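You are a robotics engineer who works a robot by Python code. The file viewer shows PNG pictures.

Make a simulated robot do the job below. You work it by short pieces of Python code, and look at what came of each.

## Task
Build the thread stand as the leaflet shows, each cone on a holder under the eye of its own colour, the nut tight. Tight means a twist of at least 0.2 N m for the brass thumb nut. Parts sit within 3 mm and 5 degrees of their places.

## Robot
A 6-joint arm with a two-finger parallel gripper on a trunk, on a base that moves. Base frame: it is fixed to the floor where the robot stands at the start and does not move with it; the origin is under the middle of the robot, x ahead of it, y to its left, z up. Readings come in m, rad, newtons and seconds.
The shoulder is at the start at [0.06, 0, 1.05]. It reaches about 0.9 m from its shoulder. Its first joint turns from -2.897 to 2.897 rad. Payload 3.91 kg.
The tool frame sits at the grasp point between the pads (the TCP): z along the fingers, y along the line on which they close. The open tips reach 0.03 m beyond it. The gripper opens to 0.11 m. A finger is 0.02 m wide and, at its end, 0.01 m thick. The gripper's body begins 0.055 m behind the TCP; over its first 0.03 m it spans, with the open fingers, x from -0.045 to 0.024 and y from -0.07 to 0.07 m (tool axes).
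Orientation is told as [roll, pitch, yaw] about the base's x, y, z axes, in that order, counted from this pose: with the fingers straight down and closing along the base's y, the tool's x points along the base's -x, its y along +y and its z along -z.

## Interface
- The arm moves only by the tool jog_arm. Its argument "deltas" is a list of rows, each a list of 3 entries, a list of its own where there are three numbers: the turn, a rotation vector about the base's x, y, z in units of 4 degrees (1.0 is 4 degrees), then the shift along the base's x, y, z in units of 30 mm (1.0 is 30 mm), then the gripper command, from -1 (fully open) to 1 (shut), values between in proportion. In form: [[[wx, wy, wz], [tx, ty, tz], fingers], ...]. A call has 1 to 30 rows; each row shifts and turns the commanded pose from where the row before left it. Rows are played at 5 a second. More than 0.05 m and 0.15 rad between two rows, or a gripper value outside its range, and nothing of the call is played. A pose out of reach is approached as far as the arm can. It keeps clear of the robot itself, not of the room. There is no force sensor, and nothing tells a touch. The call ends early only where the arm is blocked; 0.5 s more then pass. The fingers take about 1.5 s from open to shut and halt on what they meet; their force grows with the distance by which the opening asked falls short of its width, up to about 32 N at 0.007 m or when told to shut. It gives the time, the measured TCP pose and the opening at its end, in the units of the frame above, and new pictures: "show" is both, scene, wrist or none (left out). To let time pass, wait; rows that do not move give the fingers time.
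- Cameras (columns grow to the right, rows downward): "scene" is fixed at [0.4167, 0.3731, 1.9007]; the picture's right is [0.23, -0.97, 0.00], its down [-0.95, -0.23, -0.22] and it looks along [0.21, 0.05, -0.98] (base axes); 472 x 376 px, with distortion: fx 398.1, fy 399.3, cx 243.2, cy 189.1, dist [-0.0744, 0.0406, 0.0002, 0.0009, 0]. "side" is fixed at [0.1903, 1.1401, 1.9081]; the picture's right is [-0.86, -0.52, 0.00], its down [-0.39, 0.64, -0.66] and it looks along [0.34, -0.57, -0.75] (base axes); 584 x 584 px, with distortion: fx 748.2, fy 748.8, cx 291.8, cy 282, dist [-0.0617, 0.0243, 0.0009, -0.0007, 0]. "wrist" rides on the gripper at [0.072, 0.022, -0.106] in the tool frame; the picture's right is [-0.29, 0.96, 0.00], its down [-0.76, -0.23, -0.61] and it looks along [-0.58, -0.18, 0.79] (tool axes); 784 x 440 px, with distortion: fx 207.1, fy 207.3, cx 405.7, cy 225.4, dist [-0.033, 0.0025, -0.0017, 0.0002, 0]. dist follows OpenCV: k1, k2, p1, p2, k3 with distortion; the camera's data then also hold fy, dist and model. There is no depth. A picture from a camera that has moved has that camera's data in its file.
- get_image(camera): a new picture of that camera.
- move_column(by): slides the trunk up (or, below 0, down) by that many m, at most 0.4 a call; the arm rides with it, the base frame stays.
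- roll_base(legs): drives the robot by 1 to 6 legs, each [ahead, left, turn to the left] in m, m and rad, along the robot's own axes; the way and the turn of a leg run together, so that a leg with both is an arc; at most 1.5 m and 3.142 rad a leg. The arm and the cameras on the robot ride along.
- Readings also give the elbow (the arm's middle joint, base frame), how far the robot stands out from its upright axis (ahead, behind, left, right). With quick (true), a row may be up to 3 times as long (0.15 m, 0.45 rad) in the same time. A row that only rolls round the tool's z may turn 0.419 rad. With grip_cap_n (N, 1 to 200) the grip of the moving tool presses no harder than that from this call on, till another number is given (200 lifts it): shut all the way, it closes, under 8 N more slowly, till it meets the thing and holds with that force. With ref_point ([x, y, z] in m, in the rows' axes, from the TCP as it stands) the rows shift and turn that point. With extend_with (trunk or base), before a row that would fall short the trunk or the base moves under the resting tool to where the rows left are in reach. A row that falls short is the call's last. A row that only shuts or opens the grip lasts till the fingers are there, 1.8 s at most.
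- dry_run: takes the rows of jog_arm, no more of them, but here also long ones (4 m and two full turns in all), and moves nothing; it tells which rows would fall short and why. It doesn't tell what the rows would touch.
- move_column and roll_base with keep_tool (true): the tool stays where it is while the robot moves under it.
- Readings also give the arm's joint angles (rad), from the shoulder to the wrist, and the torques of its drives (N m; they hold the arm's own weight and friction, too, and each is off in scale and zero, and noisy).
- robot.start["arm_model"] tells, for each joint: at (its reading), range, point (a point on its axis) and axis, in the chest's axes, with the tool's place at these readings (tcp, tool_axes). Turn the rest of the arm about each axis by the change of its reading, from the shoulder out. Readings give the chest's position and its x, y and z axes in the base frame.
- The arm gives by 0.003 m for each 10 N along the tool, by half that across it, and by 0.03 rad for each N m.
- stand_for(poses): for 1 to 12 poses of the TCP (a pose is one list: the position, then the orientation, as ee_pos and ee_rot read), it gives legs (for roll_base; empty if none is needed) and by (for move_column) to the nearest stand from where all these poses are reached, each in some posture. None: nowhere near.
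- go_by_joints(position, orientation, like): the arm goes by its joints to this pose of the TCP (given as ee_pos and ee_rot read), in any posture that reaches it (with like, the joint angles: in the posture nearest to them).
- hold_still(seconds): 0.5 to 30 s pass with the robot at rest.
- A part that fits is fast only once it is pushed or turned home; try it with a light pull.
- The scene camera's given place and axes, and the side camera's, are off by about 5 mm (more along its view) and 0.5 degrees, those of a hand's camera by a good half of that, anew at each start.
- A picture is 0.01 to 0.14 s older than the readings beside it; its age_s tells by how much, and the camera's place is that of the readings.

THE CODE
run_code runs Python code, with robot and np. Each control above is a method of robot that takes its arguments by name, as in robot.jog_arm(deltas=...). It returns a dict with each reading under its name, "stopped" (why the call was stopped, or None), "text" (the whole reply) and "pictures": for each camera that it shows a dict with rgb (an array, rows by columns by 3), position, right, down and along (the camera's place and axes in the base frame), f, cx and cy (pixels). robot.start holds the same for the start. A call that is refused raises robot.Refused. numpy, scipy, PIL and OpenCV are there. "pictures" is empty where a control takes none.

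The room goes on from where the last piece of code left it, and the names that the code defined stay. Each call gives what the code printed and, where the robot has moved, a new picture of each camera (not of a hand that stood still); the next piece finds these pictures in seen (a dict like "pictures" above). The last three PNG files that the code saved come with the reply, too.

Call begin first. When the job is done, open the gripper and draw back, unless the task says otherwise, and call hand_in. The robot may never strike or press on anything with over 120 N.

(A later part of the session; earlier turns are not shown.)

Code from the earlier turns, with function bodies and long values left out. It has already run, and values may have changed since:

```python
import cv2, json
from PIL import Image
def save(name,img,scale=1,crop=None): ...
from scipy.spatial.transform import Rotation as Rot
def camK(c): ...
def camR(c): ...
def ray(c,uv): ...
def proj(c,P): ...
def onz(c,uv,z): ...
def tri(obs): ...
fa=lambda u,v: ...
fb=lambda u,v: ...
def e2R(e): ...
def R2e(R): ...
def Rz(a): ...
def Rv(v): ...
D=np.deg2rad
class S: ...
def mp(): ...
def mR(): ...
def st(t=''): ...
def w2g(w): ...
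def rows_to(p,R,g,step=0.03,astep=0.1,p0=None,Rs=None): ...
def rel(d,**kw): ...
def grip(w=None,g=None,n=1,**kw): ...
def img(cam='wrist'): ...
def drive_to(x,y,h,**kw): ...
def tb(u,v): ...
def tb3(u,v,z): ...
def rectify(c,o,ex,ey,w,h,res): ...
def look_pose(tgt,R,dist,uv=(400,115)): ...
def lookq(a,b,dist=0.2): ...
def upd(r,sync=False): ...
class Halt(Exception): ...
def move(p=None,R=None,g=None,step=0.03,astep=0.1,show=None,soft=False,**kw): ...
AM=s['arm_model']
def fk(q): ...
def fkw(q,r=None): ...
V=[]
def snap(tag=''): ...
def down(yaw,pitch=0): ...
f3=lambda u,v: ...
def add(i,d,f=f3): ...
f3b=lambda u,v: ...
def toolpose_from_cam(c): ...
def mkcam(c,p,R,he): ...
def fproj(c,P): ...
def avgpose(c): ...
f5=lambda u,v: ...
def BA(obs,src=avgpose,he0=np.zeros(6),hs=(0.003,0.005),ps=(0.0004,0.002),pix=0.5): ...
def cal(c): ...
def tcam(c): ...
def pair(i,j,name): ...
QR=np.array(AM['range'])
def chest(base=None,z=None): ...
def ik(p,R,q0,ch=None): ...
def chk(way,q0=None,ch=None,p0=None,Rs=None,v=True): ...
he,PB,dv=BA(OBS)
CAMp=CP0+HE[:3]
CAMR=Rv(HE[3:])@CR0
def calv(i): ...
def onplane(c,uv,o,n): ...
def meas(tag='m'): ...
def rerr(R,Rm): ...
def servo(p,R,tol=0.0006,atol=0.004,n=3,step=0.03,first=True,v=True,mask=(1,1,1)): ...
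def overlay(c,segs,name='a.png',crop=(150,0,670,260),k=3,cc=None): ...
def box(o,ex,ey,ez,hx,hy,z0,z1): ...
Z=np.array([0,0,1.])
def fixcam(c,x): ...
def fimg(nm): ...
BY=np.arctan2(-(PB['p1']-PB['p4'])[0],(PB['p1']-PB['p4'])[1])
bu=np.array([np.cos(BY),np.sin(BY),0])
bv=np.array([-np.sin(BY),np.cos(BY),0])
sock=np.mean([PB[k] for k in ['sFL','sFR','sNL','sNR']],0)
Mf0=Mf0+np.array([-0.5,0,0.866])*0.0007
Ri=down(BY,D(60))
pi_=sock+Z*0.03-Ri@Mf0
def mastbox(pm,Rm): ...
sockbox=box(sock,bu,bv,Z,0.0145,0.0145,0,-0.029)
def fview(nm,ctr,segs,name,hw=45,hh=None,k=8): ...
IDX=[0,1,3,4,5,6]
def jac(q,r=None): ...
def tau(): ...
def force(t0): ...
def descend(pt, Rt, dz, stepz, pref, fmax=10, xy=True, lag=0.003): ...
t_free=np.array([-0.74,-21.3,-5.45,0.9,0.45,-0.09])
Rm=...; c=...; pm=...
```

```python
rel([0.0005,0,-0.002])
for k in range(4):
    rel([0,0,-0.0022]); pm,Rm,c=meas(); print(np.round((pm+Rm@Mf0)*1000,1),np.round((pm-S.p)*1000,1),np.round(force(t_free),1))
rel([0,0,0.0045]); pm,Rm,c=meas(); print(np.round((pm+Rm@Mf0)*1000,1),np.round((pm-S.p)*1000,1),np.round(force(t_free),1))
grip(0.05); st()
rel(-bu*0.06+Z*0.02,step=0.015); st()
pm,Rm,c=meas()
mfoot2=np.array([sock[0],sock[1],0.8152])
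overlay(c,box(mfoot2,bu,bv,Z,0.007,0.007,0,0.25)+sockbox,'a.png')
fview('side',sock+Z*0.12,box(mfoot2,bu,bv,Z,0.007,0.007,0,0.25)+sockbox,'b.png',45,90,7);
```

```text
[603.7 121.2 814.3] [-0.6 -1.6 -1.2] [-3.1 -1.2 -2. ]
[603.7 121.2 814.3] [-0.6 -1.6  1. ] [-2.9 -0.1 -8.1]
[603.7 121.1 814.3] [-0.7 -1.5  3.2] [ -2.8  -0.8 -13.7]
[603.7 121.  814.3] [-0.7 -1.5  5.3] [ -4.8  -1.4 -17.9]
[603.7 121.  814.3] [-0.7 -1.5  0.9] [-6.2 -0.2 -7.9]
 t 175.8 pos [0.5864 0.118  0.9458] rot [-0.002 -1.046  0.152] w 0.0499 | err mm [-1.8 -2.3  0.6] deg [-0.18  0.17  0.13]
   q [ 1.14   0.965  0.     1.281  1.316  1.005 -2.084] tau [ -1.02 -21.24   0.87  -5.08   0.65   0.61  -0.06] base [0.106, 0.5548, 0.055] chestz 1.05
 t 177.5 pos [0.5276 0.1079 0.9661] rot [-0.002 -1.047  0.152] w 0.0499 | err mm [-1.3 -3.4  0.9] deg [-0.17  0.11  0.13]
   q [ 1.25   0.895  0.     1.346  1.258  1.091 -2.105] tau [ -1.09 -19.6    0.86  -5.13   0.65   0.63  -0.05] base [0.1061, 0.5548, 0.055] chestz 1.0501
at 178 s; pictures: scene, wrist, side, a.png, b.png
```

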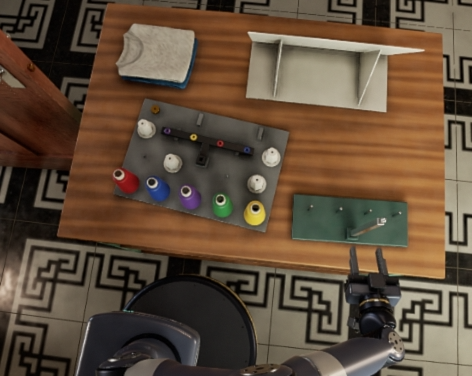

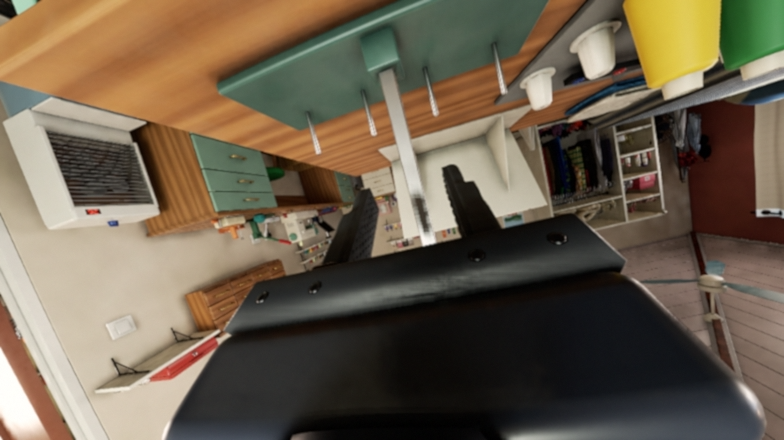

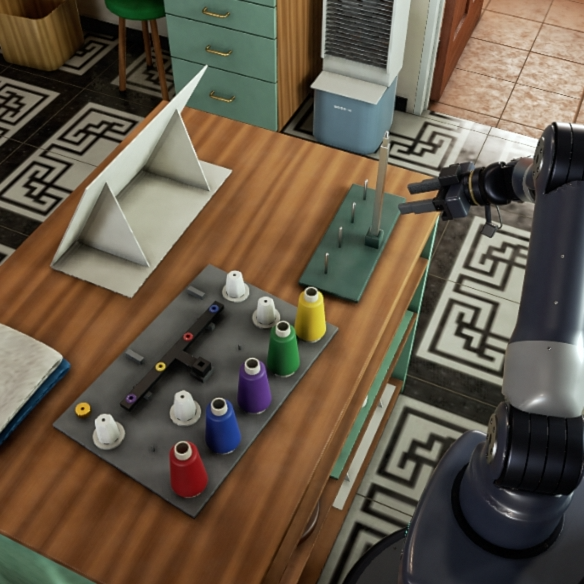

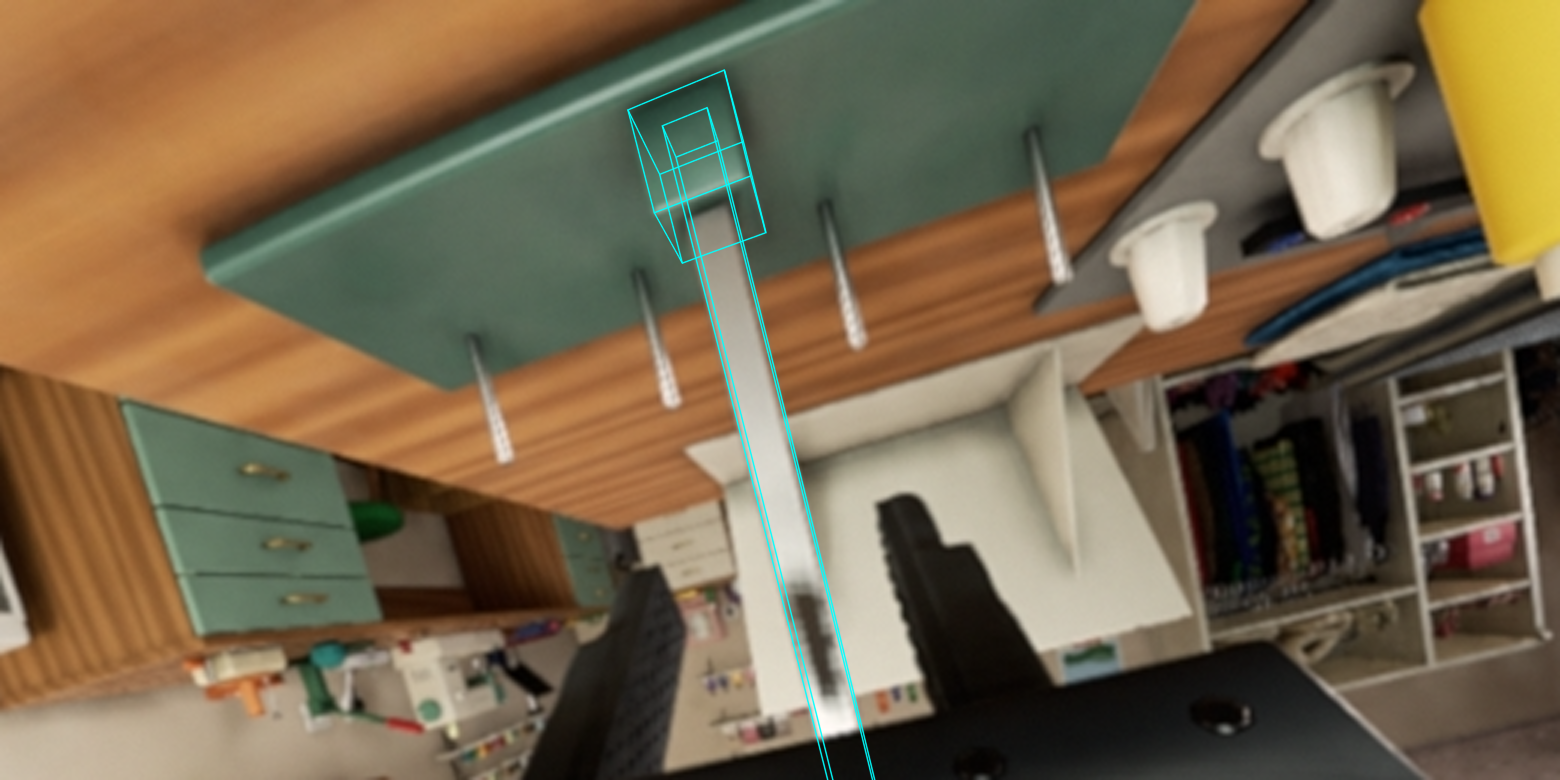

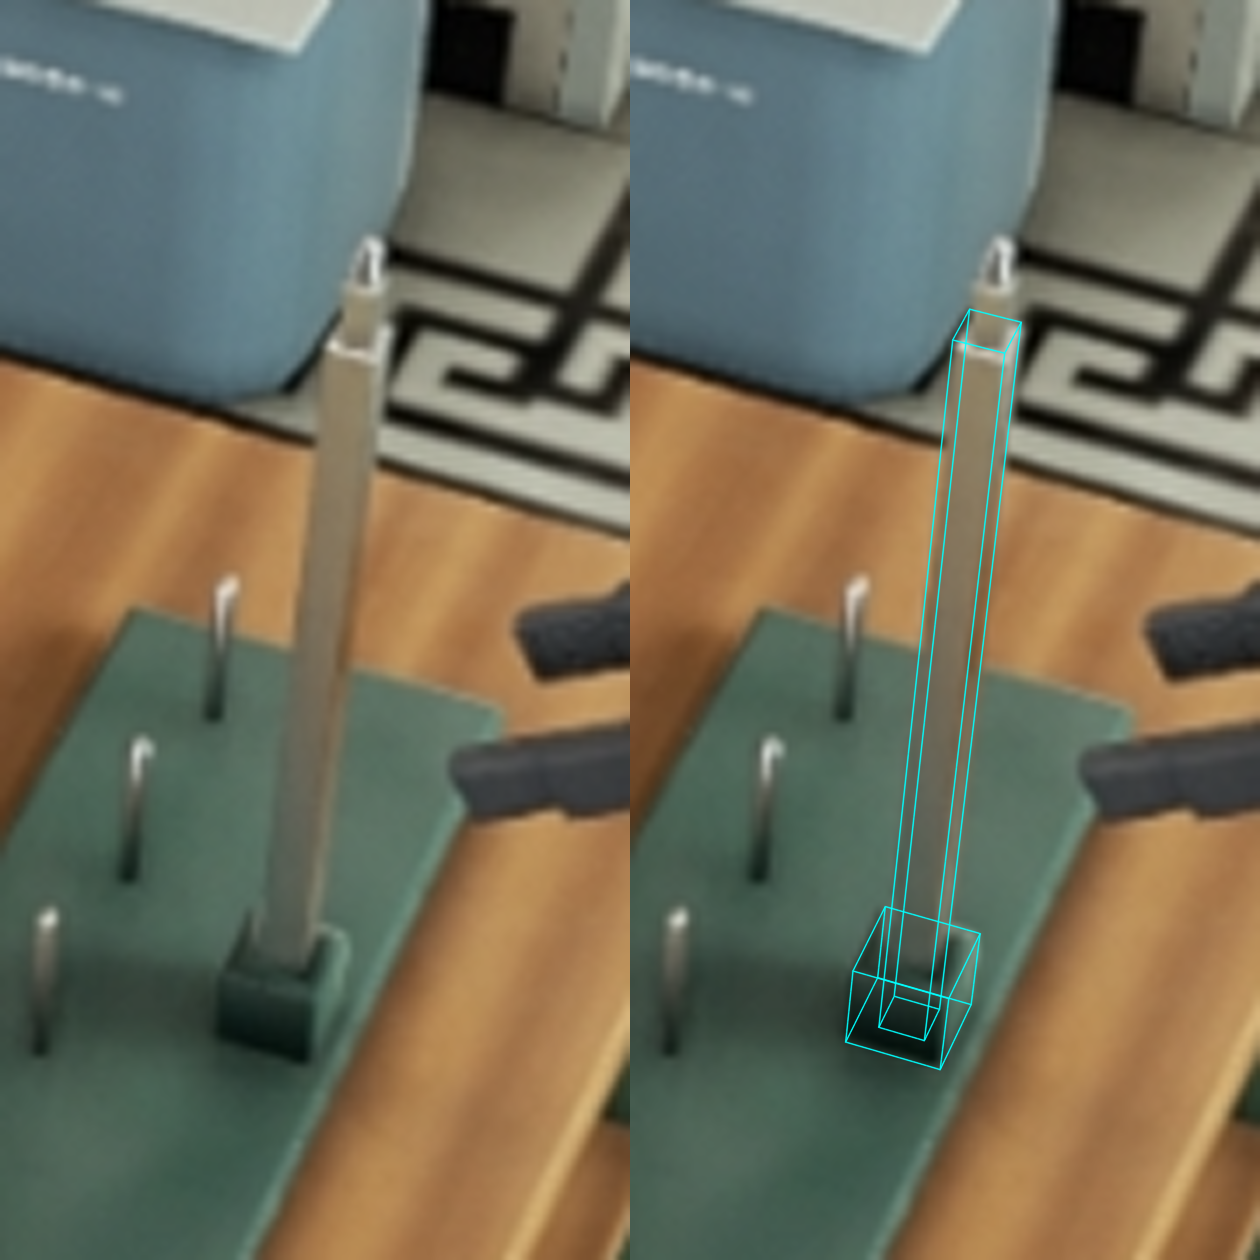

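```python
def boxpts(lo,hi,h=0.008):
    ax=[np.linspace(a,b,max(2,int(np.ceil((b-a)/h))+1)) for a,b in zip(lo,hi)]
    G=np.stack(np.meshgrid(*ax,indexing='ij'),-1).reshape(-1,3)
    m=np.any(np.isclose(G,lo)|np.isclose(G,hi),1); return G[m]
def handpts(w):
    out={}
    f=np.vstack([boxpts([-0.0105,w/2,0.008],[0.0105,w/2+0.011,0.0295],0.005),boxpts([-0.0105,w/2,-0.055],[0.0105,w/2+0.019,0.008],0.007)])
    f=np.vstack([f,f*[1,-1,1]]); out['finger']=np.c_[f,np.zeros(len(f))]
    b=np.vstack([boxpts([-0.045,-0.07,-0.085],[0.024,0.07,-0.055]),boxpts([-0.045,-0.06,-0.135],[0.033,0.06,-0.085])]); out['body']=np.c_[b,np.zeros(len(b))]
    out['wrist']=np.array([[0,0,z,0.046] for z in np.arange(-0.15,-0.2,-0.01)]+[[0,0,-0.205,0.056]])
    cpos=CAMp-CAMR[:,2]*0.01
    out['cam']=np.array([list(cpos)+[0.027]]+[list(cpos+(np.array([0.04,0.012,-0.15])-cpos)*t)+[0.016] for t in np.linspace(0,1,6)])
    return out
def armpts(q,ch):
    Tm=np.eye(4); P={}
    for i in range(7):
        if i==2: continue
        a=np.array(AM['axis'][i]);a=a/np.linalg.norm(a);pt=np.array(AM['point'][i]); P[i]=Tm[:3,:3]@pt+Tm[:3,3]
        Rr=Rv(a*(q[i]-AM['at'][i])); M=np.eye(4);M[:3,:3]=Rr;M[:3,3]=pt-Rr@pt; Tm=Tm@M
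    C=np.array(ch['chest axes']).T; P={k:C@v+np.array(ch['chest position']) for k,v in P.items()}
    L=[np.c_[np.linspace(P[5],P[4],25),np.full(25,0.046)],np.c_[np.linspace(P[4],P[3],8),np.full(8,0.06)],np.c_[np.linspace(P[3],P[1],20),np.full(20,0.06)]]
    return np.vstack(L)
def sd_rev(P,c,prof):
    r=np.linalg.norm(P[:,:2]-np.array(c[:2]),axis=1); z=P[:,2]-c[2]; Q=np.c_[r,z]; d=np.full(len(P),9.)
    pr=np.array(prof,float)
    for a,b in zip(pr[:-1],pr[1:]):
        t=np.clip(((Q-a)@(b-a))/((b-a)@(b-a)),0,1); d=np.minimum(d,np.linalg.norm(Q-a-t[:,None]*(b-a),axis=1))
    ins=(z>pr[0,1])&(z<pr[-1,1])&(r<np.interp(z,pr[1:-1,1]+np.arange(len(pr)-2)*1e-7,pr[1:-1,0]))
    return np.where(ins,-d,d)
def sd_box(P,c,yaw,h):
    Q=np.abs((P-np.array(c))@Rz(yaw))-np.array(h); return np.linalg.norm(np.maximum(Q,0),axis=1)+np.minimum(Q.max(1),0)
HP=[(0,0),(0.025,0),(0.025,0.004),(0.018,0.004),(0.013,0.05),(0,0.05)]
CPf=[(0,0),(0.022,0),(0.022,0.008),(0.030,0.008),(0.0205,0.098),(0.012,0.102),(0.012,0.115),(0,0.115)]
ZM=0.8095
OB={}
for k in ['h1','h2','h3','h4']: OB[k]=('rev',np.array([PB[k][0],PB[k][1],ZM]),HP)
PB['red']=PB['blue']+(PB['blue']-PB['yellow'])/3
for k in ['red','blue','purple','green','yellow']: OB[k]=('rev',np.array([PB[k][0],PB[k][1],ZM]),CPf)
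for k in ['p1','p2','p3','p4']: OB[k]=('rev',np.array([PB[k][0],PB[k][1],0.813]),[(0,0),(0.003,0),(0.003,0.057),(0,0.057)])
OB['nut']=('rev',np.array([PB['nut'][0],PB['nut'][1],ZM]),[(0,0),(0.013,0),(0.013,0.016),(0,0.016)])
OB['mast']=('box',[sock[0],sock[1],0.955],BY,[0.007,0.007,0.142]); OB['sock']=('box',[sock[0],sock[1],0.828],BY,[0.015,0.015,0.015])
OB['plate']=('box',np.r_[np.mean([PB[k] for k in ['FL','FR','NL','NR']],0)[:2],0.807],BY,[0.061,0.159,0.0065])
OB['mat']=('box',[0.7135,0.565,0.805],-0.022,[0.15,0.22,0.0045])
OB['table']=('box',tb3(0.9,0.305,0.4),0.127,[0.39,0.55,0.401])
OB['easel']=('box',tb3(1.09,0.155,0.935),0.127,[0.11,0.22,0.14])
OB['bar']=('box',[0.7728,0.5637,0.822],-0.022,[0.011,0.13,0.012]); OB['hub']=('box',[0.7125,0.565,0.825],-0.022,[0.013,0.013,0.016]); OB['stem']=('box',[0.742,0.5645,0.822],-0.022,[0.02,0.009,0.012])
OB['shirts']=('box',[1.01,0.80,0.82],0.127,[0.1,0.125,0.025])
def sd(P,o): return sd_rev(P,o[1],o[2]) if o[0]=='rev' else sd_box(P,o[1],o[2],o[3])
def clear(p,R,w,q=None,ch=None,skip=(),held=None):
    parts={k:np.c_[v[:,:3]@R.T+p,v[:,3]] for k,v in handpts(w).items()}
    if q is not None: parts['arm']=armpts(q,chest() if ch is None else ch)
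    if held is not None: parts['held']=np.c_[held@R.T+p,np.zeros(len(held))]
    res={}
    for k,o in OB.items():
        for n,P in parts.items():
            if k in skip or (n,k) in skip: continue
            res[(n,k)]=float((sd(P[:,:3],o)-P[:,3]).min())
    return res
def plan(way,w,q0=None,ch=None,p0=None,Rs=None,skip=(),held=None,v=True,top=3):
    q=np.array(S.r['joint angles'] if q0 is None else q0); p0=S.p if p0 is None else p0; Rs=S.R if Rs is None else Rs; ok=True; worst=9
    for p,R in way:
        p=np.array(p,float); dw=Rot.from_matrix(R@Rs.T).as_rotvec(); n=int(max(1,np.linalg.norm(p-p0)/0.025,np.linalg.norm(dw)/0.15))+1
        m5=9;mr=9;me=0;cl={}
        for k in range(1,n+1):
            pp,RR=p0+(p-p0)*k/n,Rv(dw*k/n)@Rs
            q,e=ik(pp,RR,q,ch); m5=min(m5,abs(q[5])); me=max(me,e)
            mr=min(mr,np.min(np.delete(np.minimum(q-QR[:,0],QR[:,1]-q),2)))
            for kk,d in clear(pp,RR,w,q,ch,skip,held).items(): cl[kk]=min(cl.get(kk,9),d)
        srt=sorted(cl.items(),key=lambda x:x[1])[:top]; worst=min(worst,srt[0][1])
        if v: print('  q',np.round(q[IDX],2),'|q5|>%.2f lim %.2f err %.4f'%(m5,mr,me),[(a+'-'+b,round(d*1000)) for (a,b),d in srt])
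        ok&=bool(me<1e-3 and mr>0.04 and m5>0.15); p0,Rs=p,R
    return ok,worst,q
def circ(c,r,ax=Z,n=25):
    e1=np.cross(ax,[0,1,0.01]);e1/=np.linalg.norm(e1);e2=np.cross(ax,e1);t=np.linspace(0,2*np.pi,n)
    return np.array(c)+r*(np.cos(t)[:,None]*e1+np.sin(t)[:,None]*e2)
def revsegs(c,prof,ax=Z): return [circ(np.array(c)+ax*z,r,ax) for r,z in prof if r>0]
# check on pictures
cs=fimg('side'); im=cv2.resize(cs['rgb'][100:300,380:584],None,fx=6,fy=6,interpolation=cv2.INTER_CUBIC)
pm,Rm,c=meas()
A=np.vstack([np.c_[v[:,:3]@Rm.T+pm,v[:,3]] for v in handpts(0.05).values()]+[armpts(S.r['joint angles'],S.r)[::4]])
uv=(fproj(cs,A[:,:3])-[380,100]+.5)*6-.5; rad=A[:,3]*748/((A[:,:3]-cs['position'])@cs['along'])*6
for (u,v),r_ in zip(uv,rad): cv2.circle(im,(int(u),int(v)),max(1,int(r_)),(0,255,255),1)
Image.fromarray(im).save('a.png')
segs=sum([revsegs(OB[k][1],OB[k][2]) for k in ['h3','h4','yellow']],[])
a=overlay(V[21],segs,None,cc=calv(21)); b=overlay(V[22],segs,None,cc=calv(22)); Image.fromarray(np.vstack([a,b])).save('b.png')
overlay(c,segs,'c.png',crop=(484,0,784,130),k=5);
```

```text
at 178 s; pictures: a.png, b.png, c.png
```

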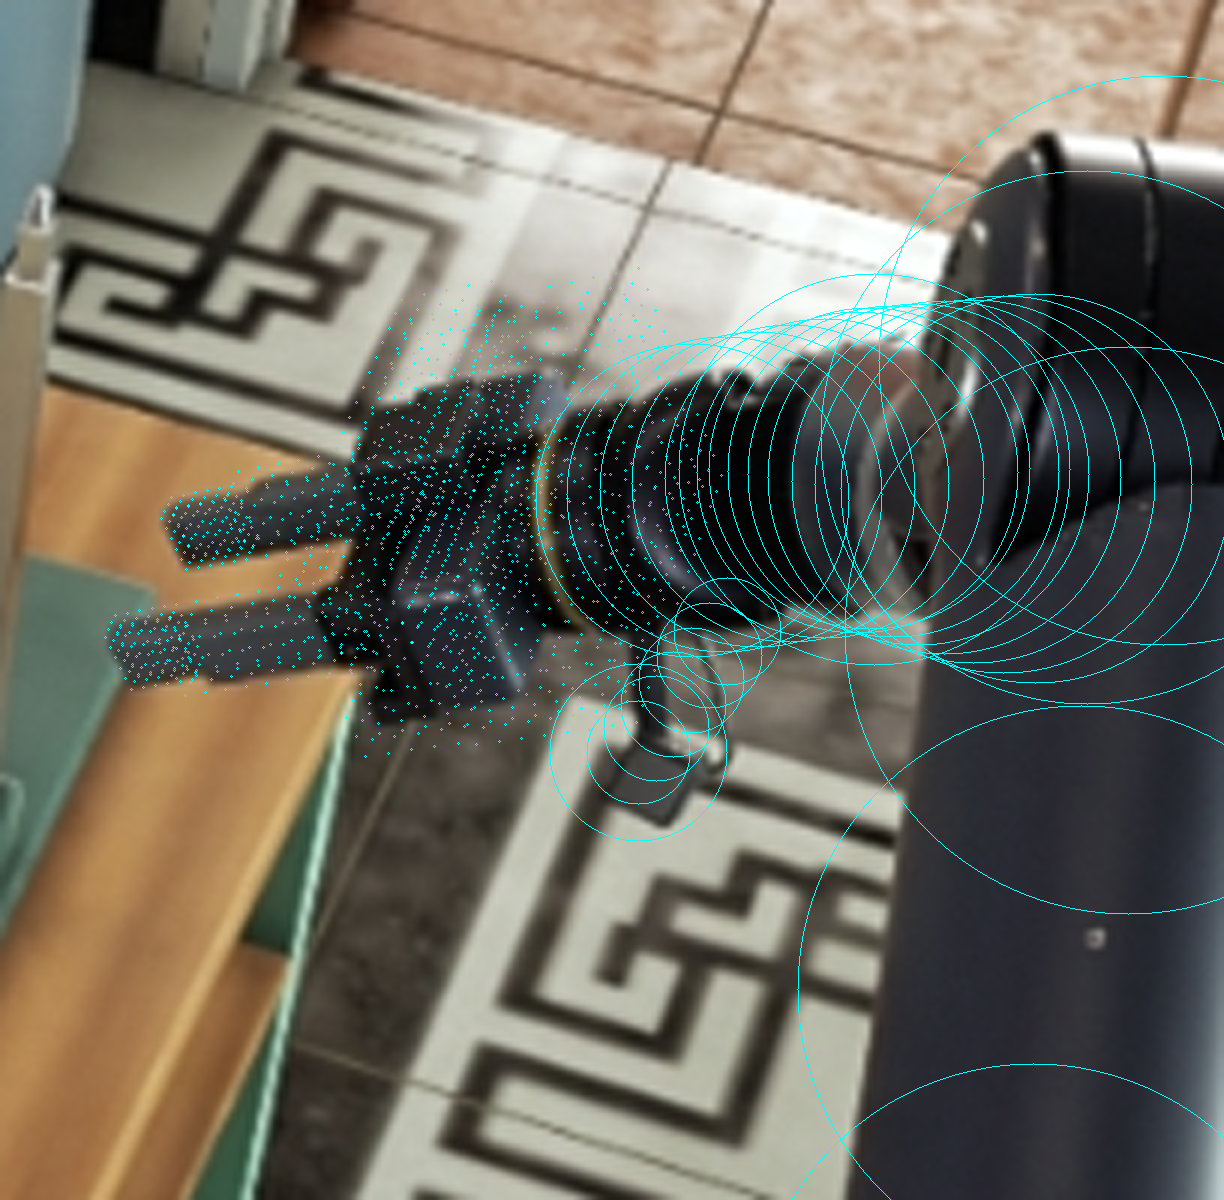

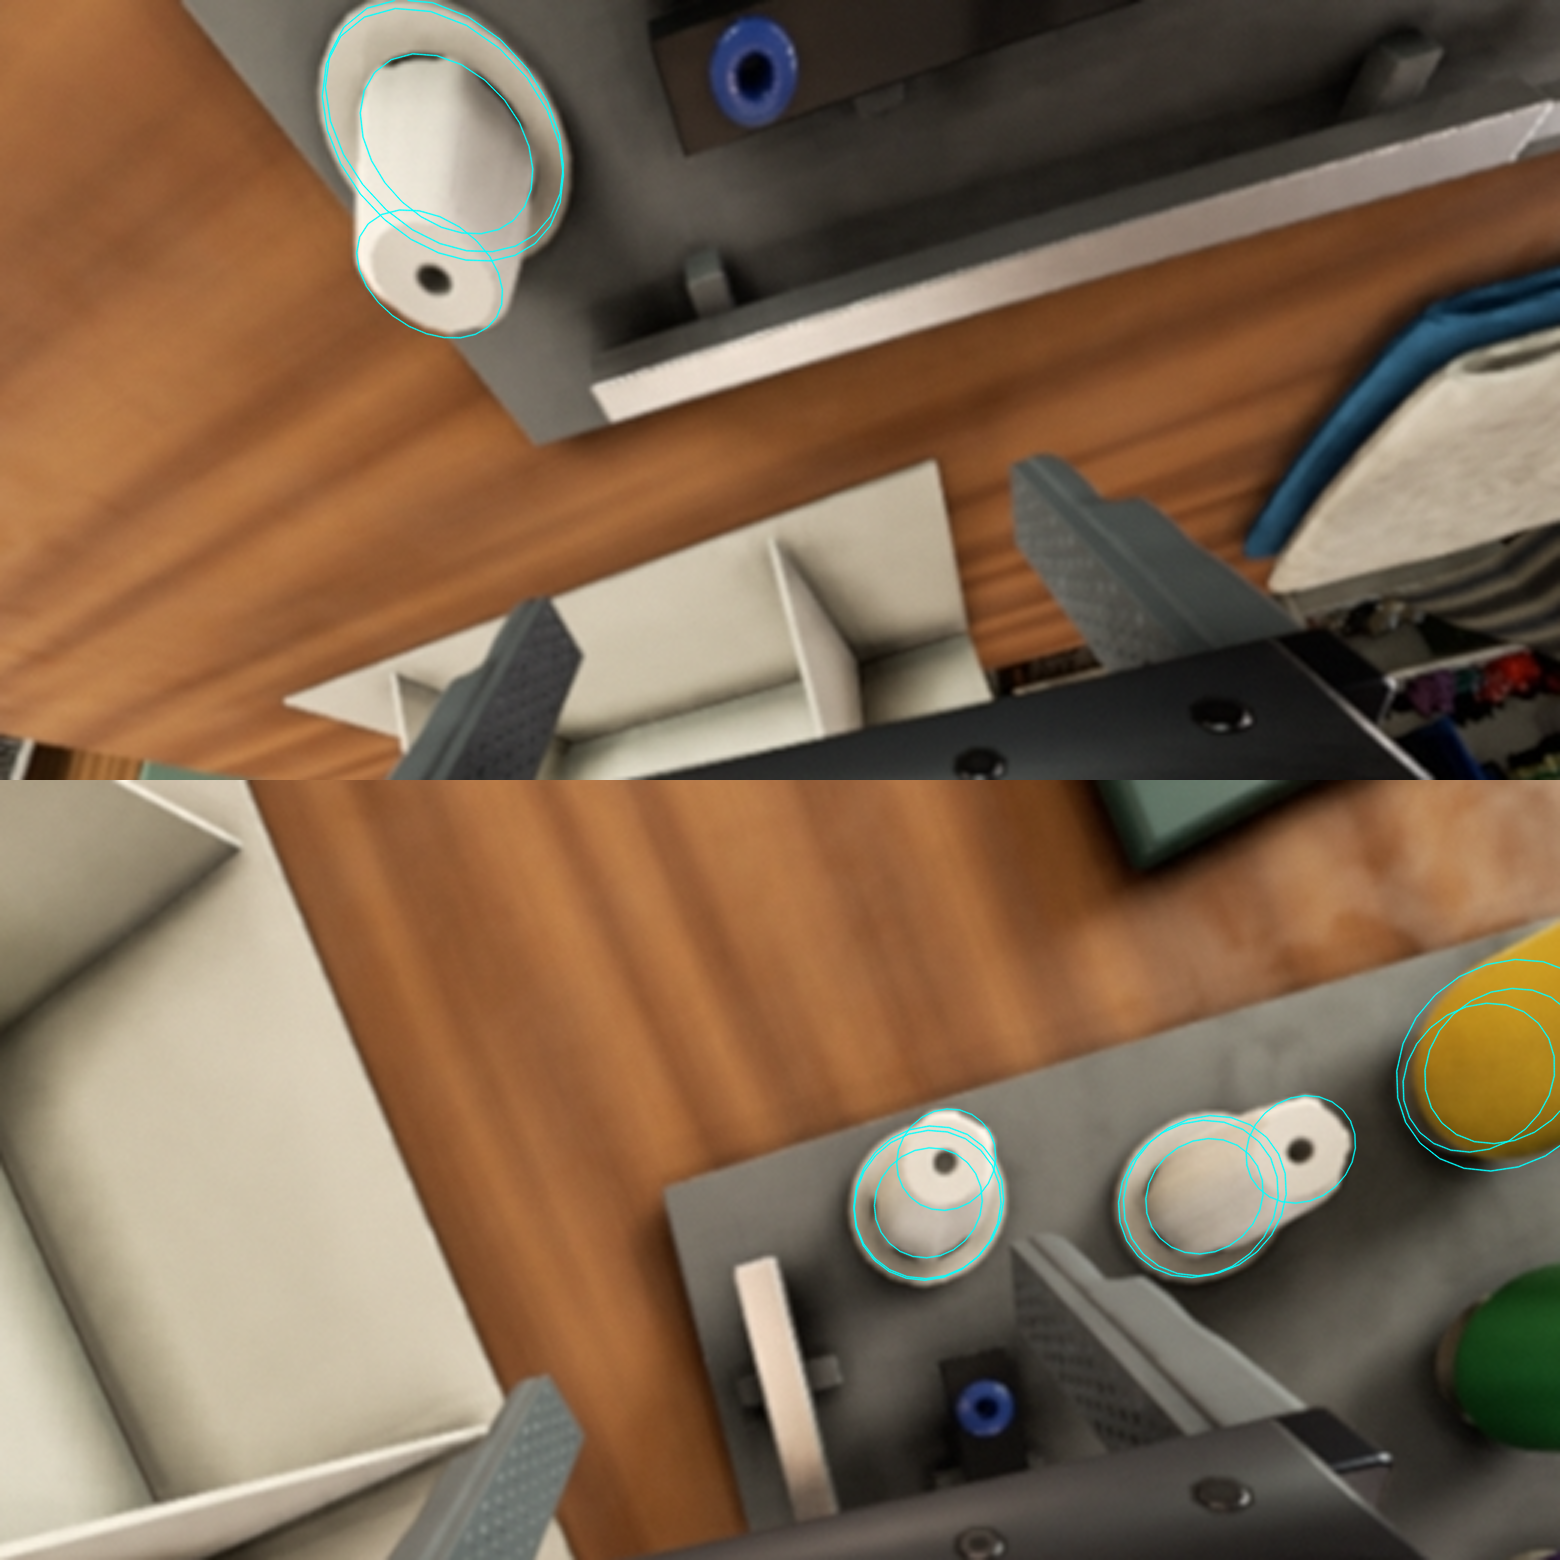

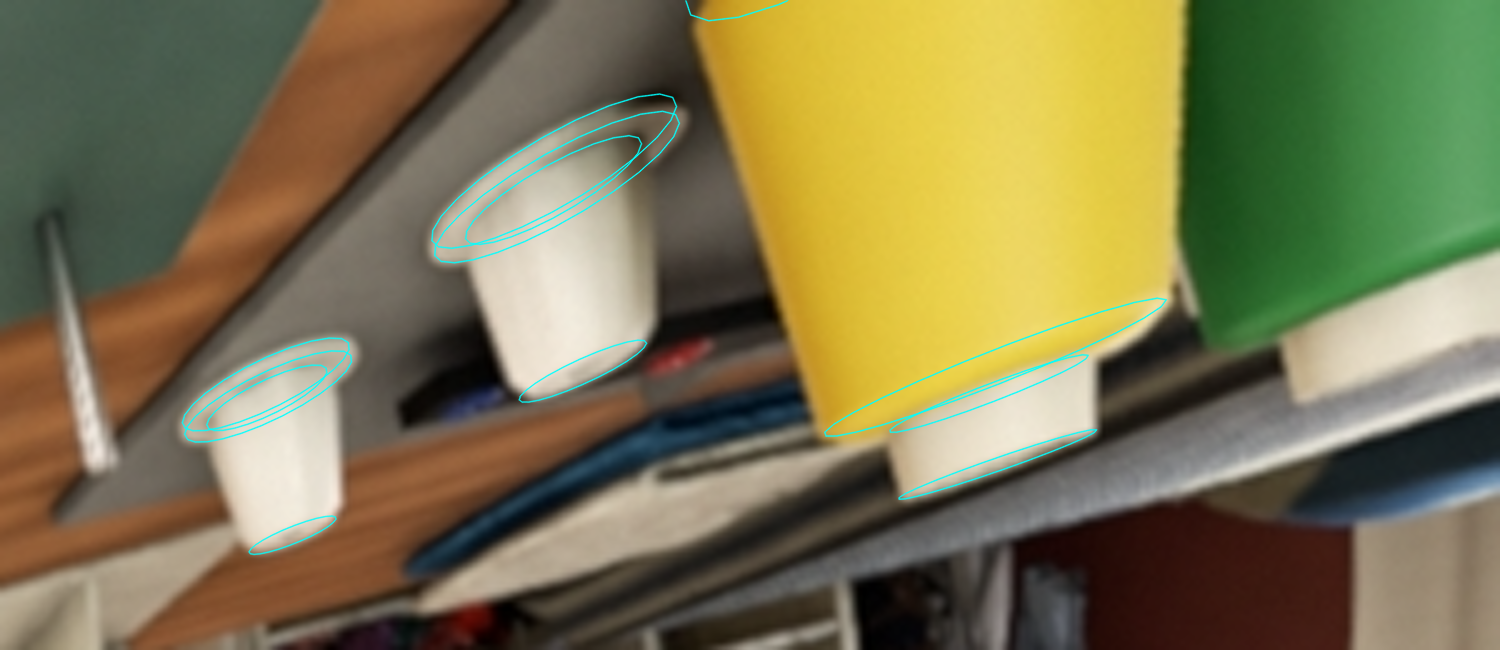

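```python
HP=[(0,0),(0.026,0),(0.026,0.004),(0.019,0.004),(0.015,0.046),(0.0125,0.05),(0,0.05)]
for k in ['h1','h2','h3','h4']: OB[k]=('rev',OB[k][1],HP)
def revpts(prof,n=16):
    t=np.linspace(0,2*np.pi,n,endpoint=False)
    return np.vstack([np.c_[r*np.cos(t),r*np.sin(t),np.full(n,z)] for r,z in prof if r>0])
PIT=D(20)
def part_tcp(bottom,R,hg,gz): return np.array(bottom)+Z*hg-R[:,2]*gz
def heldpts(prof,R,hg,gz): return (revpts(prof)-Z*hg)@R+np.array([0,0,gz])
Rp=down(D(-139),PIT)
hb=OB['h3'][1]; pg=part_tcp(hb,Rp,0.028,0.021)
way=[(S.p-bu*0.03+Z*0.05,S.R),([0.50,0.28,1.08],down(-0.5,D(30))),([0.62,0.40,1.06],down(-1.6,PIT)),(pg+Z*0.13,Rp),(pg+Z*0.06,Rp),(pg,Rp)]
ok,wc,q=plan(way,0.06,skip=[('finger','h3')]);print(ok,wc)
pb=np.r_[PB['p2'][:2],0.8135]; pp=part_tcp(pb,Rp,0.028,0.021)
way2=[(pg+Z*0.07,Rp),(np.r_[0.71,0.27,pp[2]+0.08],Rp),(pp+Z*0.08,Rp),(pp,Rp)]
print(plan(way2,0.05,q0=q,p0=pg,Rs=Rp,skip=['h3',('held','p2'),('held','plate'),('held','mat')],held=heldpts(HP,Rp,0.028,0.021),top=4))
```

```text
q [ 1.31  0.79  1.36  1.2   1.16 -2.03] |q5|>1.11 lim 0.84 err 0.0000 [('finger-mast', 51), ('body-mast', 103), ('finger-sock', 126)]
  q [ 0.81  0.18  1.78  0.2   0.68 -0.37] |q5|>0.64 lim 0.87 err 0.0000 [('finger-mast', 66), ('body-mast', 112), ('finger-yellow', 155)]
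  q [ 0.24  0.52  1.36 -0.37  1.23  1.53] |q5|>0.68 lim 0.78 err 0.0000 [('finger-yellow', 104), ('finger-green', 123), ('finger-mast', 149)]
  q [ 0.24  0.92  0.91 -0.27  1.54  2.28] |q5|>1.28 lim 0.47 err 0.0000 [('finger-yellow', 61), ('finger-green', 71), ('finger-h4', 105)]
  q [ 0.24  1.01  0.97 -0.28  1.39  2.32] |q5|>1.39 lim 0.52 err 0.0000 [('finger-yellow', 40), ('finger-green', 46), ('finger-h4', 48)]
  q [ 0.24  1.1   0.99 -0.28  1.29  2.35] |q5|>1.29 lim 0.65 err 0.0000 [('finger-mat', 16), ('finger-h4', 24), ('finger-table', 25)]
True 0.016421401218400248
  q [ 0.24  0.99  0.97 -0.28  1.41  2.32] |q5|>1.33 lim 0.59 err 0.0000 [('held-table', 32), ('finger-h4', 33), ('held-yellow', 34), ('finger-yellow', 36)]
  q [ 0.44  1.15  0.61 -0.31  1.55  2.07] |q5|>1.43 lim 0.46 err 0.0000 [('finger-yellow', 37), ('held-p1', 42), ('held-yellow', 42), ('held-h4', 49)]
  q [ 0.61  1.15  0.6  -0.33  1.5   1.92] |q5|>1.50 lim 0.47 err 0.0000 [('held-p1', 28), ('held-mast', 36), ('finger-p1', 41), ('body-mast', 45)]
  q [ 0.61  1.26  0.64 -0.34  1.36  1.96] |q5|>1.36 lim 0.55 err 0.0000 [('held-table', 12), ('finger-plate', 16), ('finger-p2', 22), ('held-sock', 25)]
(True, 0.012499999999999956, array([ 0.6083,  1.257 ,  0.    ,  0.644 , -0.341 ,  1.3611,  1.9647]))
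at 178 s; pictures: none, as the robot has not moved
```

```python
def run(way,**kw):
    for p,R in way: move(p,R,**kw)
grip(0.06)
run(way[:5],astep=0.12)
pm,Rm,c=servo(pg+Z*0.04,Rp,tol=0.0008,atol=0.008,n=2); st()
overlay(c,revsegs(hb,HP)+[[hb+Z*0.05]],'a.png',crop=(280,60,540,260),k=5);
```

```text
servo 0 [ 0.91  3.04 -0.48] [-0.17 -0.33 -0.08]
  servo 1 [-0.73  1.76  0.48] [-0.16 -0.29 -0.11]
  servo 2 [-0.02 -0.49 -1.24] [-0.13 -0.27 -0.07]
 t 189.0 pos [0.691  0.405  0.8988] rot [-0.005 -0.35  -2.423] w 0.0603 | err mm [ 0.1 -3.5  1.6] deg [0.17 0.22 0.07]
   q [ 0.237  1.033  0.     0.981 -0.274  1.363  2.33 ] tau [ -1.54 -22.08   0.81  -5.28  -0.32   0.25  -0.03] base [0.1061, 0.5548, 0.055] chestz 1.0506
at 189 s; pictures: scene, wrist, side, a.png
```

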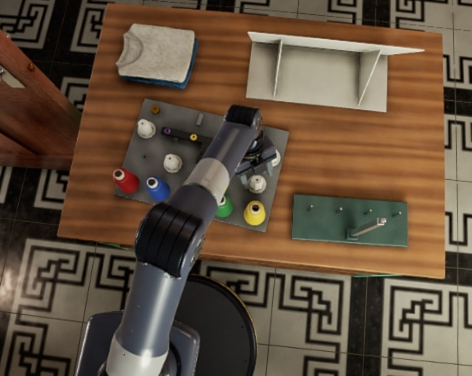

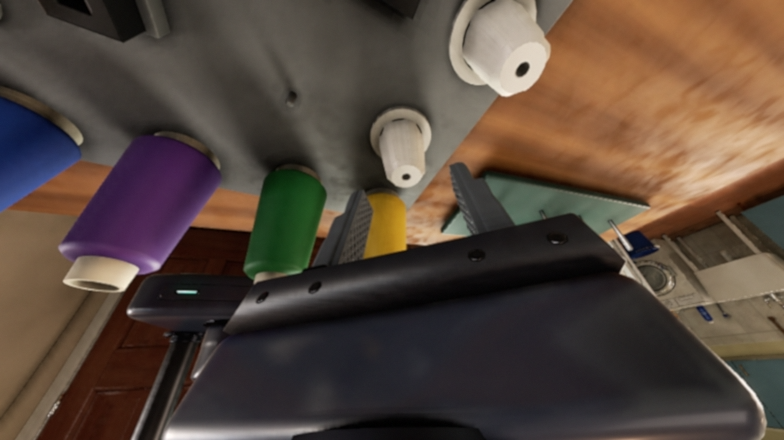

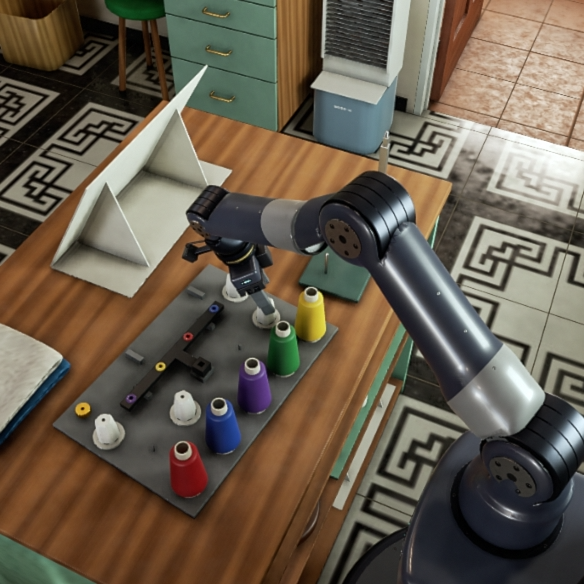

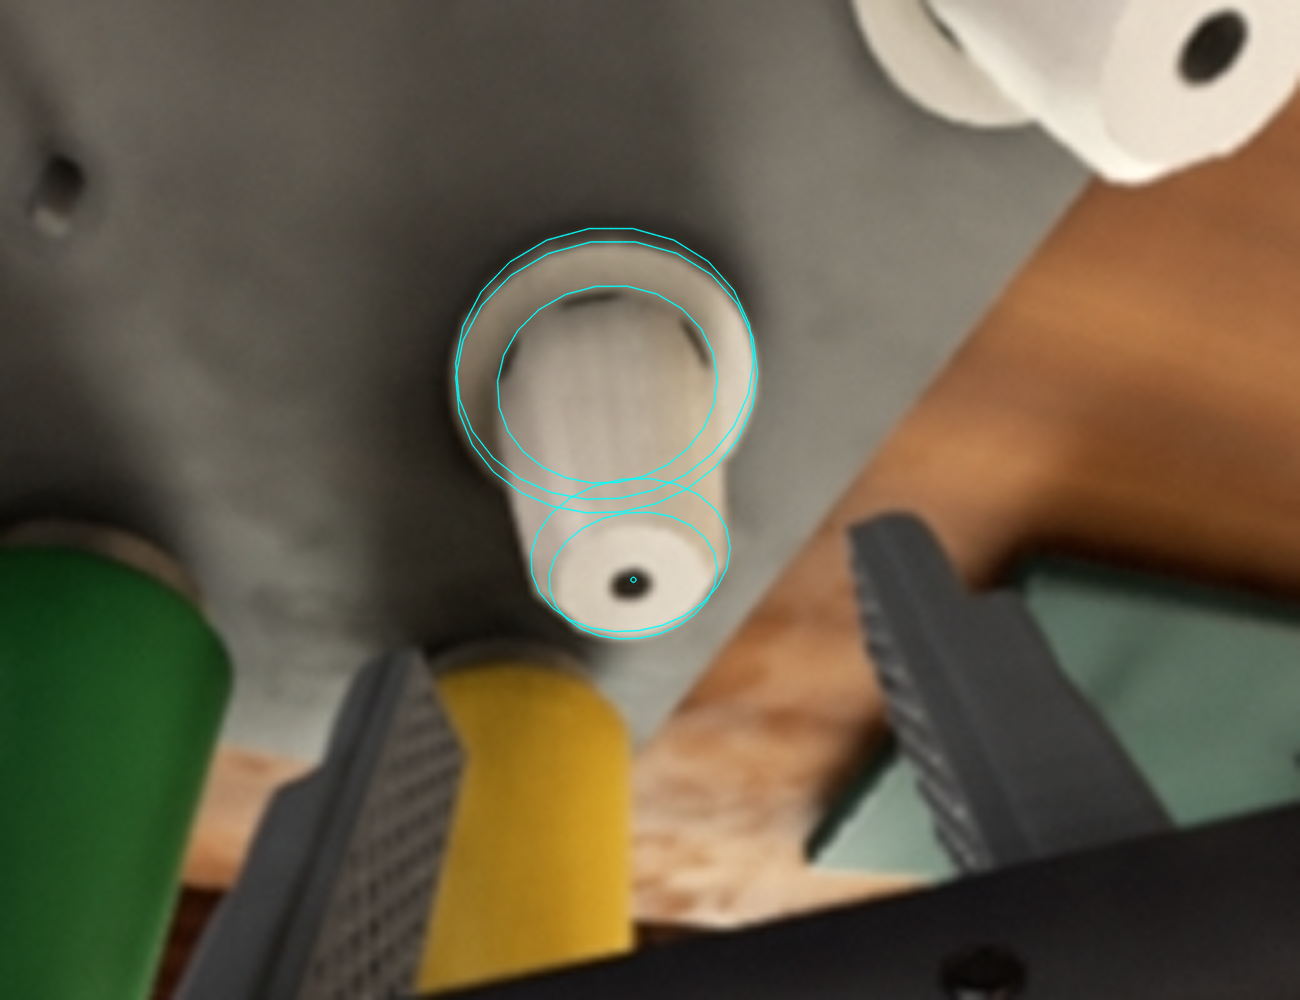

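```python
rel([0,0,-0.04],step=0.012)
pm,Rm,c=servo(pg,Rp,first=False,tol=0.0009,atol=0.01,n=2)
c_pre=c
grip(g=1,grip_cap_n=20); st()
pm,Rm,c=meas(); c_gr=c
Hb=Rm.T@(hb-pm); Hd=Rm.T@Z; print(Hb,Hd)
t0=tau()
for k in range(3):
    rel([0,0,0.008],step=0.004); print(np.round((mp()-S.p)*1000,1),np.round(force(t0),1),S.r['width'])
rel([0,0,0.046],step=0.015)
pm,Rm,c=meas()
CR=(310,90,510,260)
a=overlay(c_pre,revsegs(hb,HP)+[[hb+Z*0.05]],None,crop=CR,k=4)
b=overlay(c_gr,revsegs(Hb,HP,Hd)+[[Hb+Hd*0.05]],None,crop=CR,k=4,cc=tcam(c))
d=overlay(c,revsegs(Hb,HP,Hd)+[[Hb+Hd*0.05]],None,crop=CR,k=4,cc=tcam(c))
e=overlay(c,[],None,crop=CR,k=4)
Image.fromarray(np.vstack([np.hstack([a,b]),np.hstack([d,e])])).save('a.png')
```

```text
servo 0 [ 2.03 -0.17 -0.46] [-0.17 -0.25 -0.09]
  servo 1 [-0.09 -0.07  0.62] [-0.22 -0.27 -0.07]
 t 192.5 pos [0.6915 0.4045 0.858 ] rot [-0.006 -0.35  -2.422] w 0.0332 | err mm [-1.1 -3.9  1.2] deg [0.21 0.25 0.11]
   q [ 0.237  1.096  0.     0.988 -0.279  1.293  2.349] tau [ -0.37 -22.65   0.85  -5.49  -0.32   0.43  -0.1 ] base [0.1061, 0.5548, 0.055] chestz 1.0504
[0.0094 0.0005 0.0487] [-0.3435 -0.0053 -0.9391]
[ 0.5 -3.5  0.7] [ 1.8  0.8 -0.2] 0.0332
[ 0.6 -2.9  1.4] [-0.1  0.4  0.1] 0.0332
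[-0.9 -2.6  2.3] [0.2 0.2 0.2] 0.0332
at 196 s; pictures: scene, wrist, side, a.png
```

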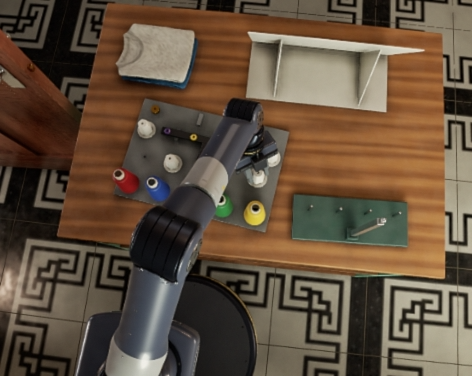

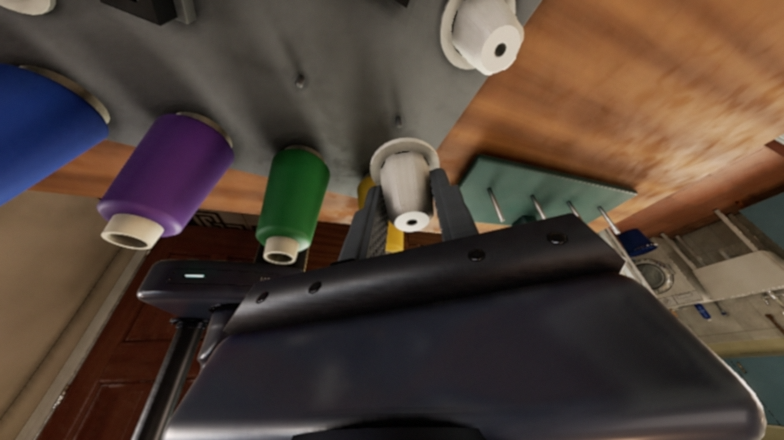

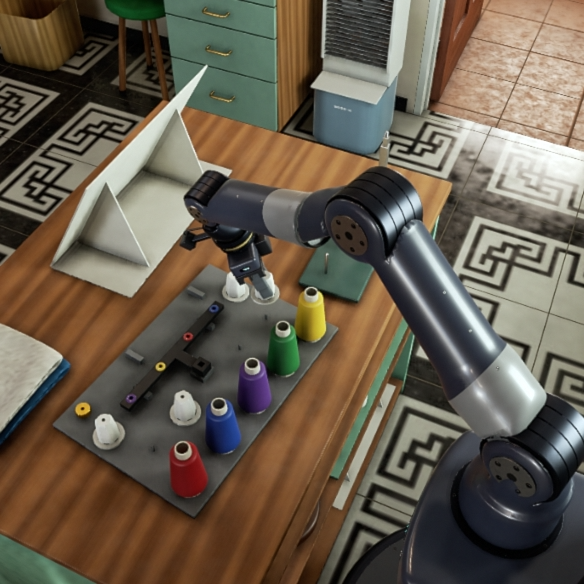

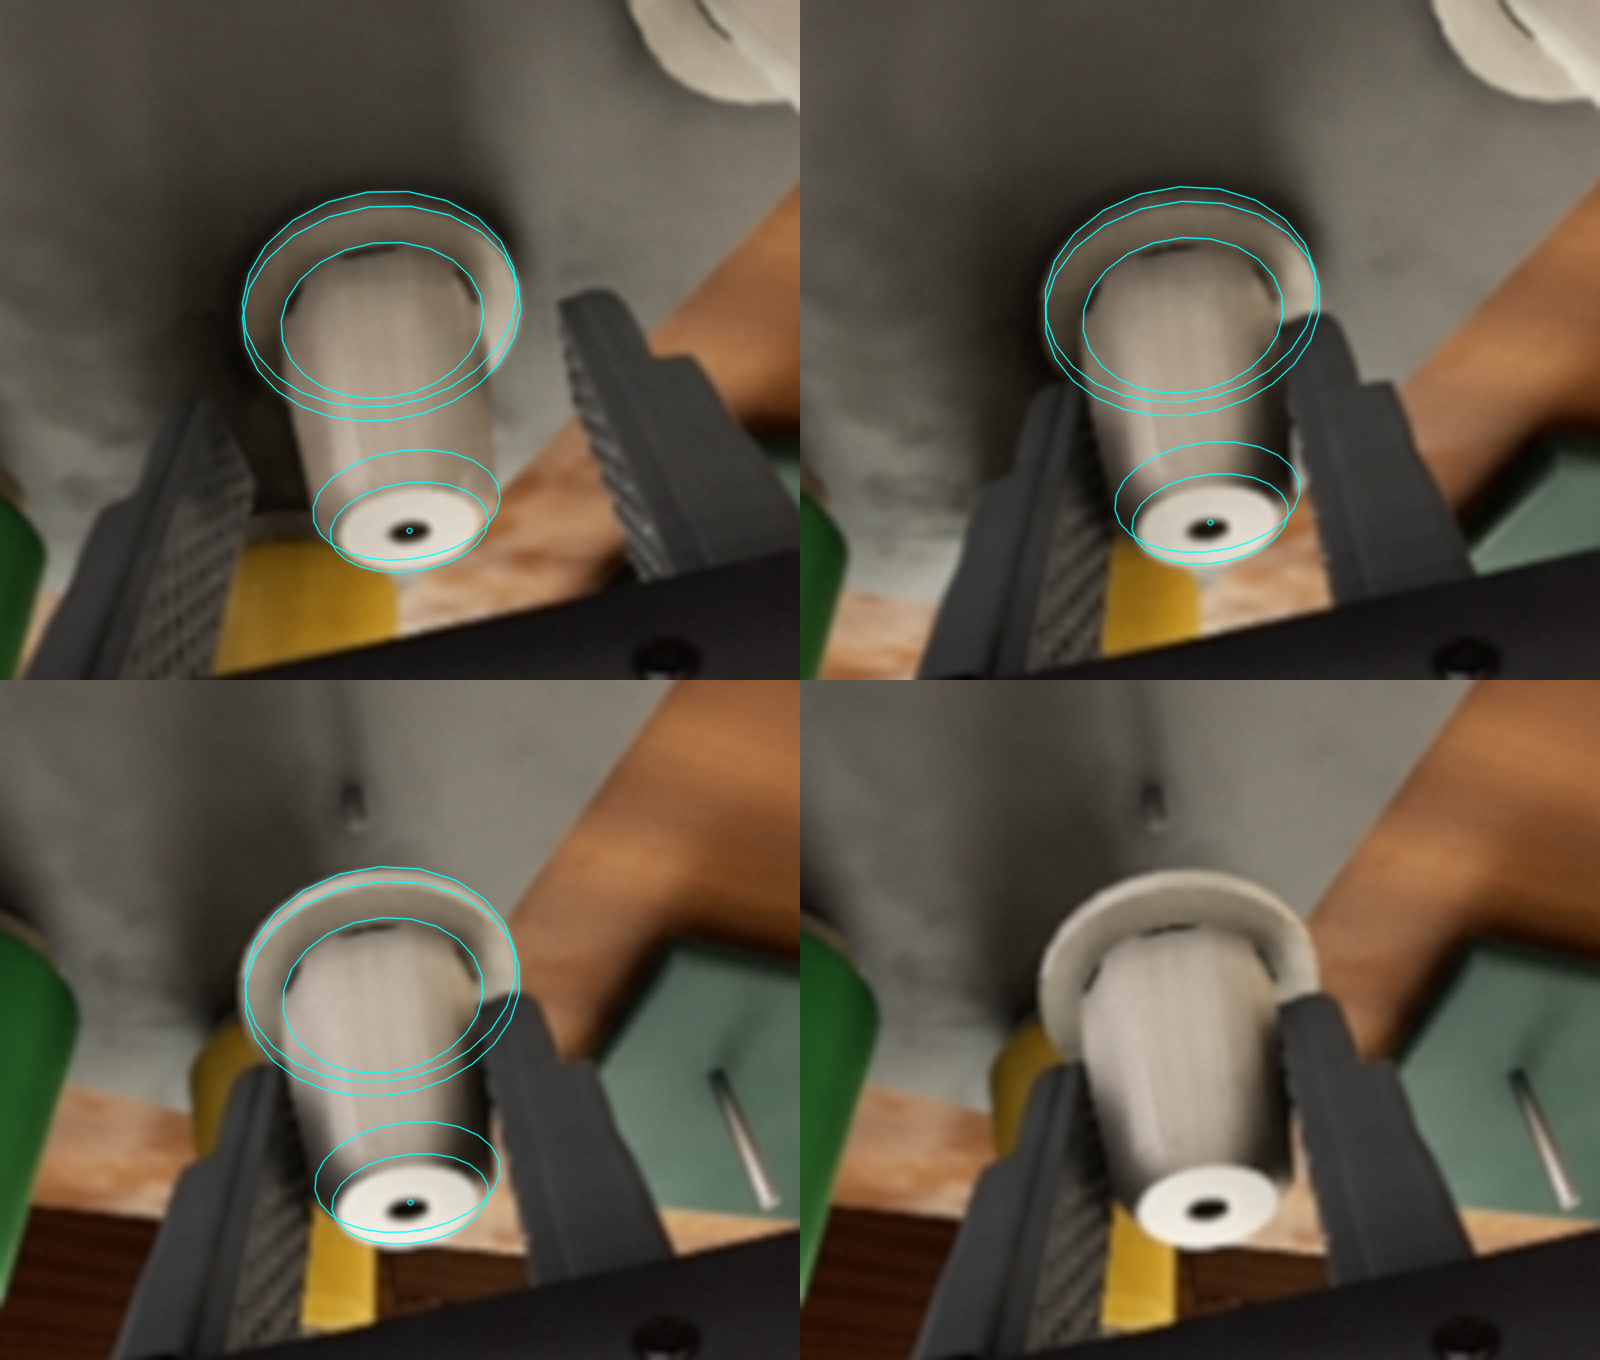

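```python
def darkblob(c,uv,r=7):
    g=c['rgb'].astype(float).mean(2); u0,v0=uv
    for it in range(3):
        x0,y0=int(round(u0))-r,int(round(v0))-r; P=g[y0:y0+2*r+1,x0:x0+2*r+1]
        yy,xx=np.mgrid[y0:y0+2*r+1,x0:x0+2*r+1]; m=(xx-u0)**2+(yy-v0)**2<=r*r
        hi=np.percentile(P[m],75); lo=P[m].min(); w=np.clip((hi-P)/(hi-lo)-0.3,0,0.4)*m
        u0,v0=(w*xx).sum()/w.sum(),(w*yy).sum()/w.sum()
    return np.array([u0,v0])
def fix_by_top(c,Hb,Hd,h=0.05):
    cc=tcam(c); top=Hb+Hd*h; uv=darkblob(c,fproj(cc,top)[0]); o,d=ray(cc,uv)
    sh=(o+d*((top-o)@d))-top; print('top shift mm',np.round(sh*1000,2)); return Hb+sh
Hb=fix_by_top(c,Hb,Hd); print(Hb)
def upright(Rnom,Hd):
    a=Rnom@Hd; w=np.cross(a,Z); return Rv(w/np.linalg.norm(w)*np.arcsin(np.linalg.norm(w)))@Rnom
Rq=upright(Rp,Hd)
pin=PB['p2']; ph=pin+Z*0.006-Rq@Hb; print(ph)
way2=[(np.r_[S.p[:2],ph[2]+0.02],Rq),(np.r_[0.71,0.27,ph[2]+0.02],Rq),(ph+Z*0.02,Rq)]
print(plan(way2,0.033,skip=['h3'],held=heldpts(HP,Rp,0.028,0.021)))
run(way2,step=0.02)
pm,Rm,c=servo(ph,Rq,tol=0.0006,atol=0.008,n=3,step=0.01); st()
def pinsegs(k): return [[PB[k],PB[k]-Z*0.056],circ(PB[k]-Z*0.056,0.003)]
hbw=pm+Rm@Hb; print(hbw-pin)
overlay(c,revsegs(hbw,HP[:3],Rm@Hd)+[[hbw+Rm@Hd*0.05]]+sum([pinsegs(k) for k in ['p1','p2','p3','p4']],[]),'a.png',crop=(260,20,560,260),k=5)
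fview('side',pin,revsegs(hbw,HP,Rm@Hd)+pinsegs('p2'),'b.png',40,45,9);
```

```text
top shift mm [-0.79 -0.64 -0.68]
[ 0.0086 -0.0002  0.0481]
[0.6626 0.1733 0.9233]
  q [ 0.23  0.98  0.94 -0.27  1.45  2.31] |q5|>1.44 lim 0.55 err 0.0000 [('held-yellow', 43), ('finger-yellow', 48), ('held-h4', 57)]
  q [ 0.44  1.15  0.6  -0.31  1.56  2.07] |q5|>1.46 lim 0.45 err 0.0000 [('held-p1', 43), ('held-yellow', 45), ('finger-yellow', 46)]
  q [ 0.61  1.16  0.59 -0.33  1.51  1.91] |q5|>1.51 lim 0.46 err 0.0000 [('held-p2', 26), ('held-p1', 30), ('held-mast', 37)]
(True, 0.02559426314306599, array([ 0.6066,  1.1579,  0.    ,  0.5888, -0.3336,  1.5126,  1.9128]))
  servo 0 [ 0.67  1.99 -0.46] [-0.05 -0.01 -0.05]
  servo 1 [0.41 0.49 0.12] [-0.09 -0.04 -0.1 ]
  servo 2 [ 0.65  0.23 -0.06] [-0.13 -0.03 -0.07]
  servo 3 [-0.26 -0.56 -0.07] [-0.14 -0.07 -0.07]
 t 203.1 pos [0.6627 0.1736 0.9241] rot [-0.008 -0.349 -2.423] w 0.0332 | err mm [-1.4 -2.   1.1] deg [0.16 0.01 0.02]
   q [ 0.606  1.173  0.     0.614 -0.333  1.473  1.925] tau [ -1.22 -24.63   0.79  -6.54  -0.51   0.3   -0.03] base [0.1061, 0.5548, 0.055] chestz 1.0498
[0.0002 0.0007 0.0061]
at 203 s; pictures: scene, wrist, side, a.png, b.png
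```

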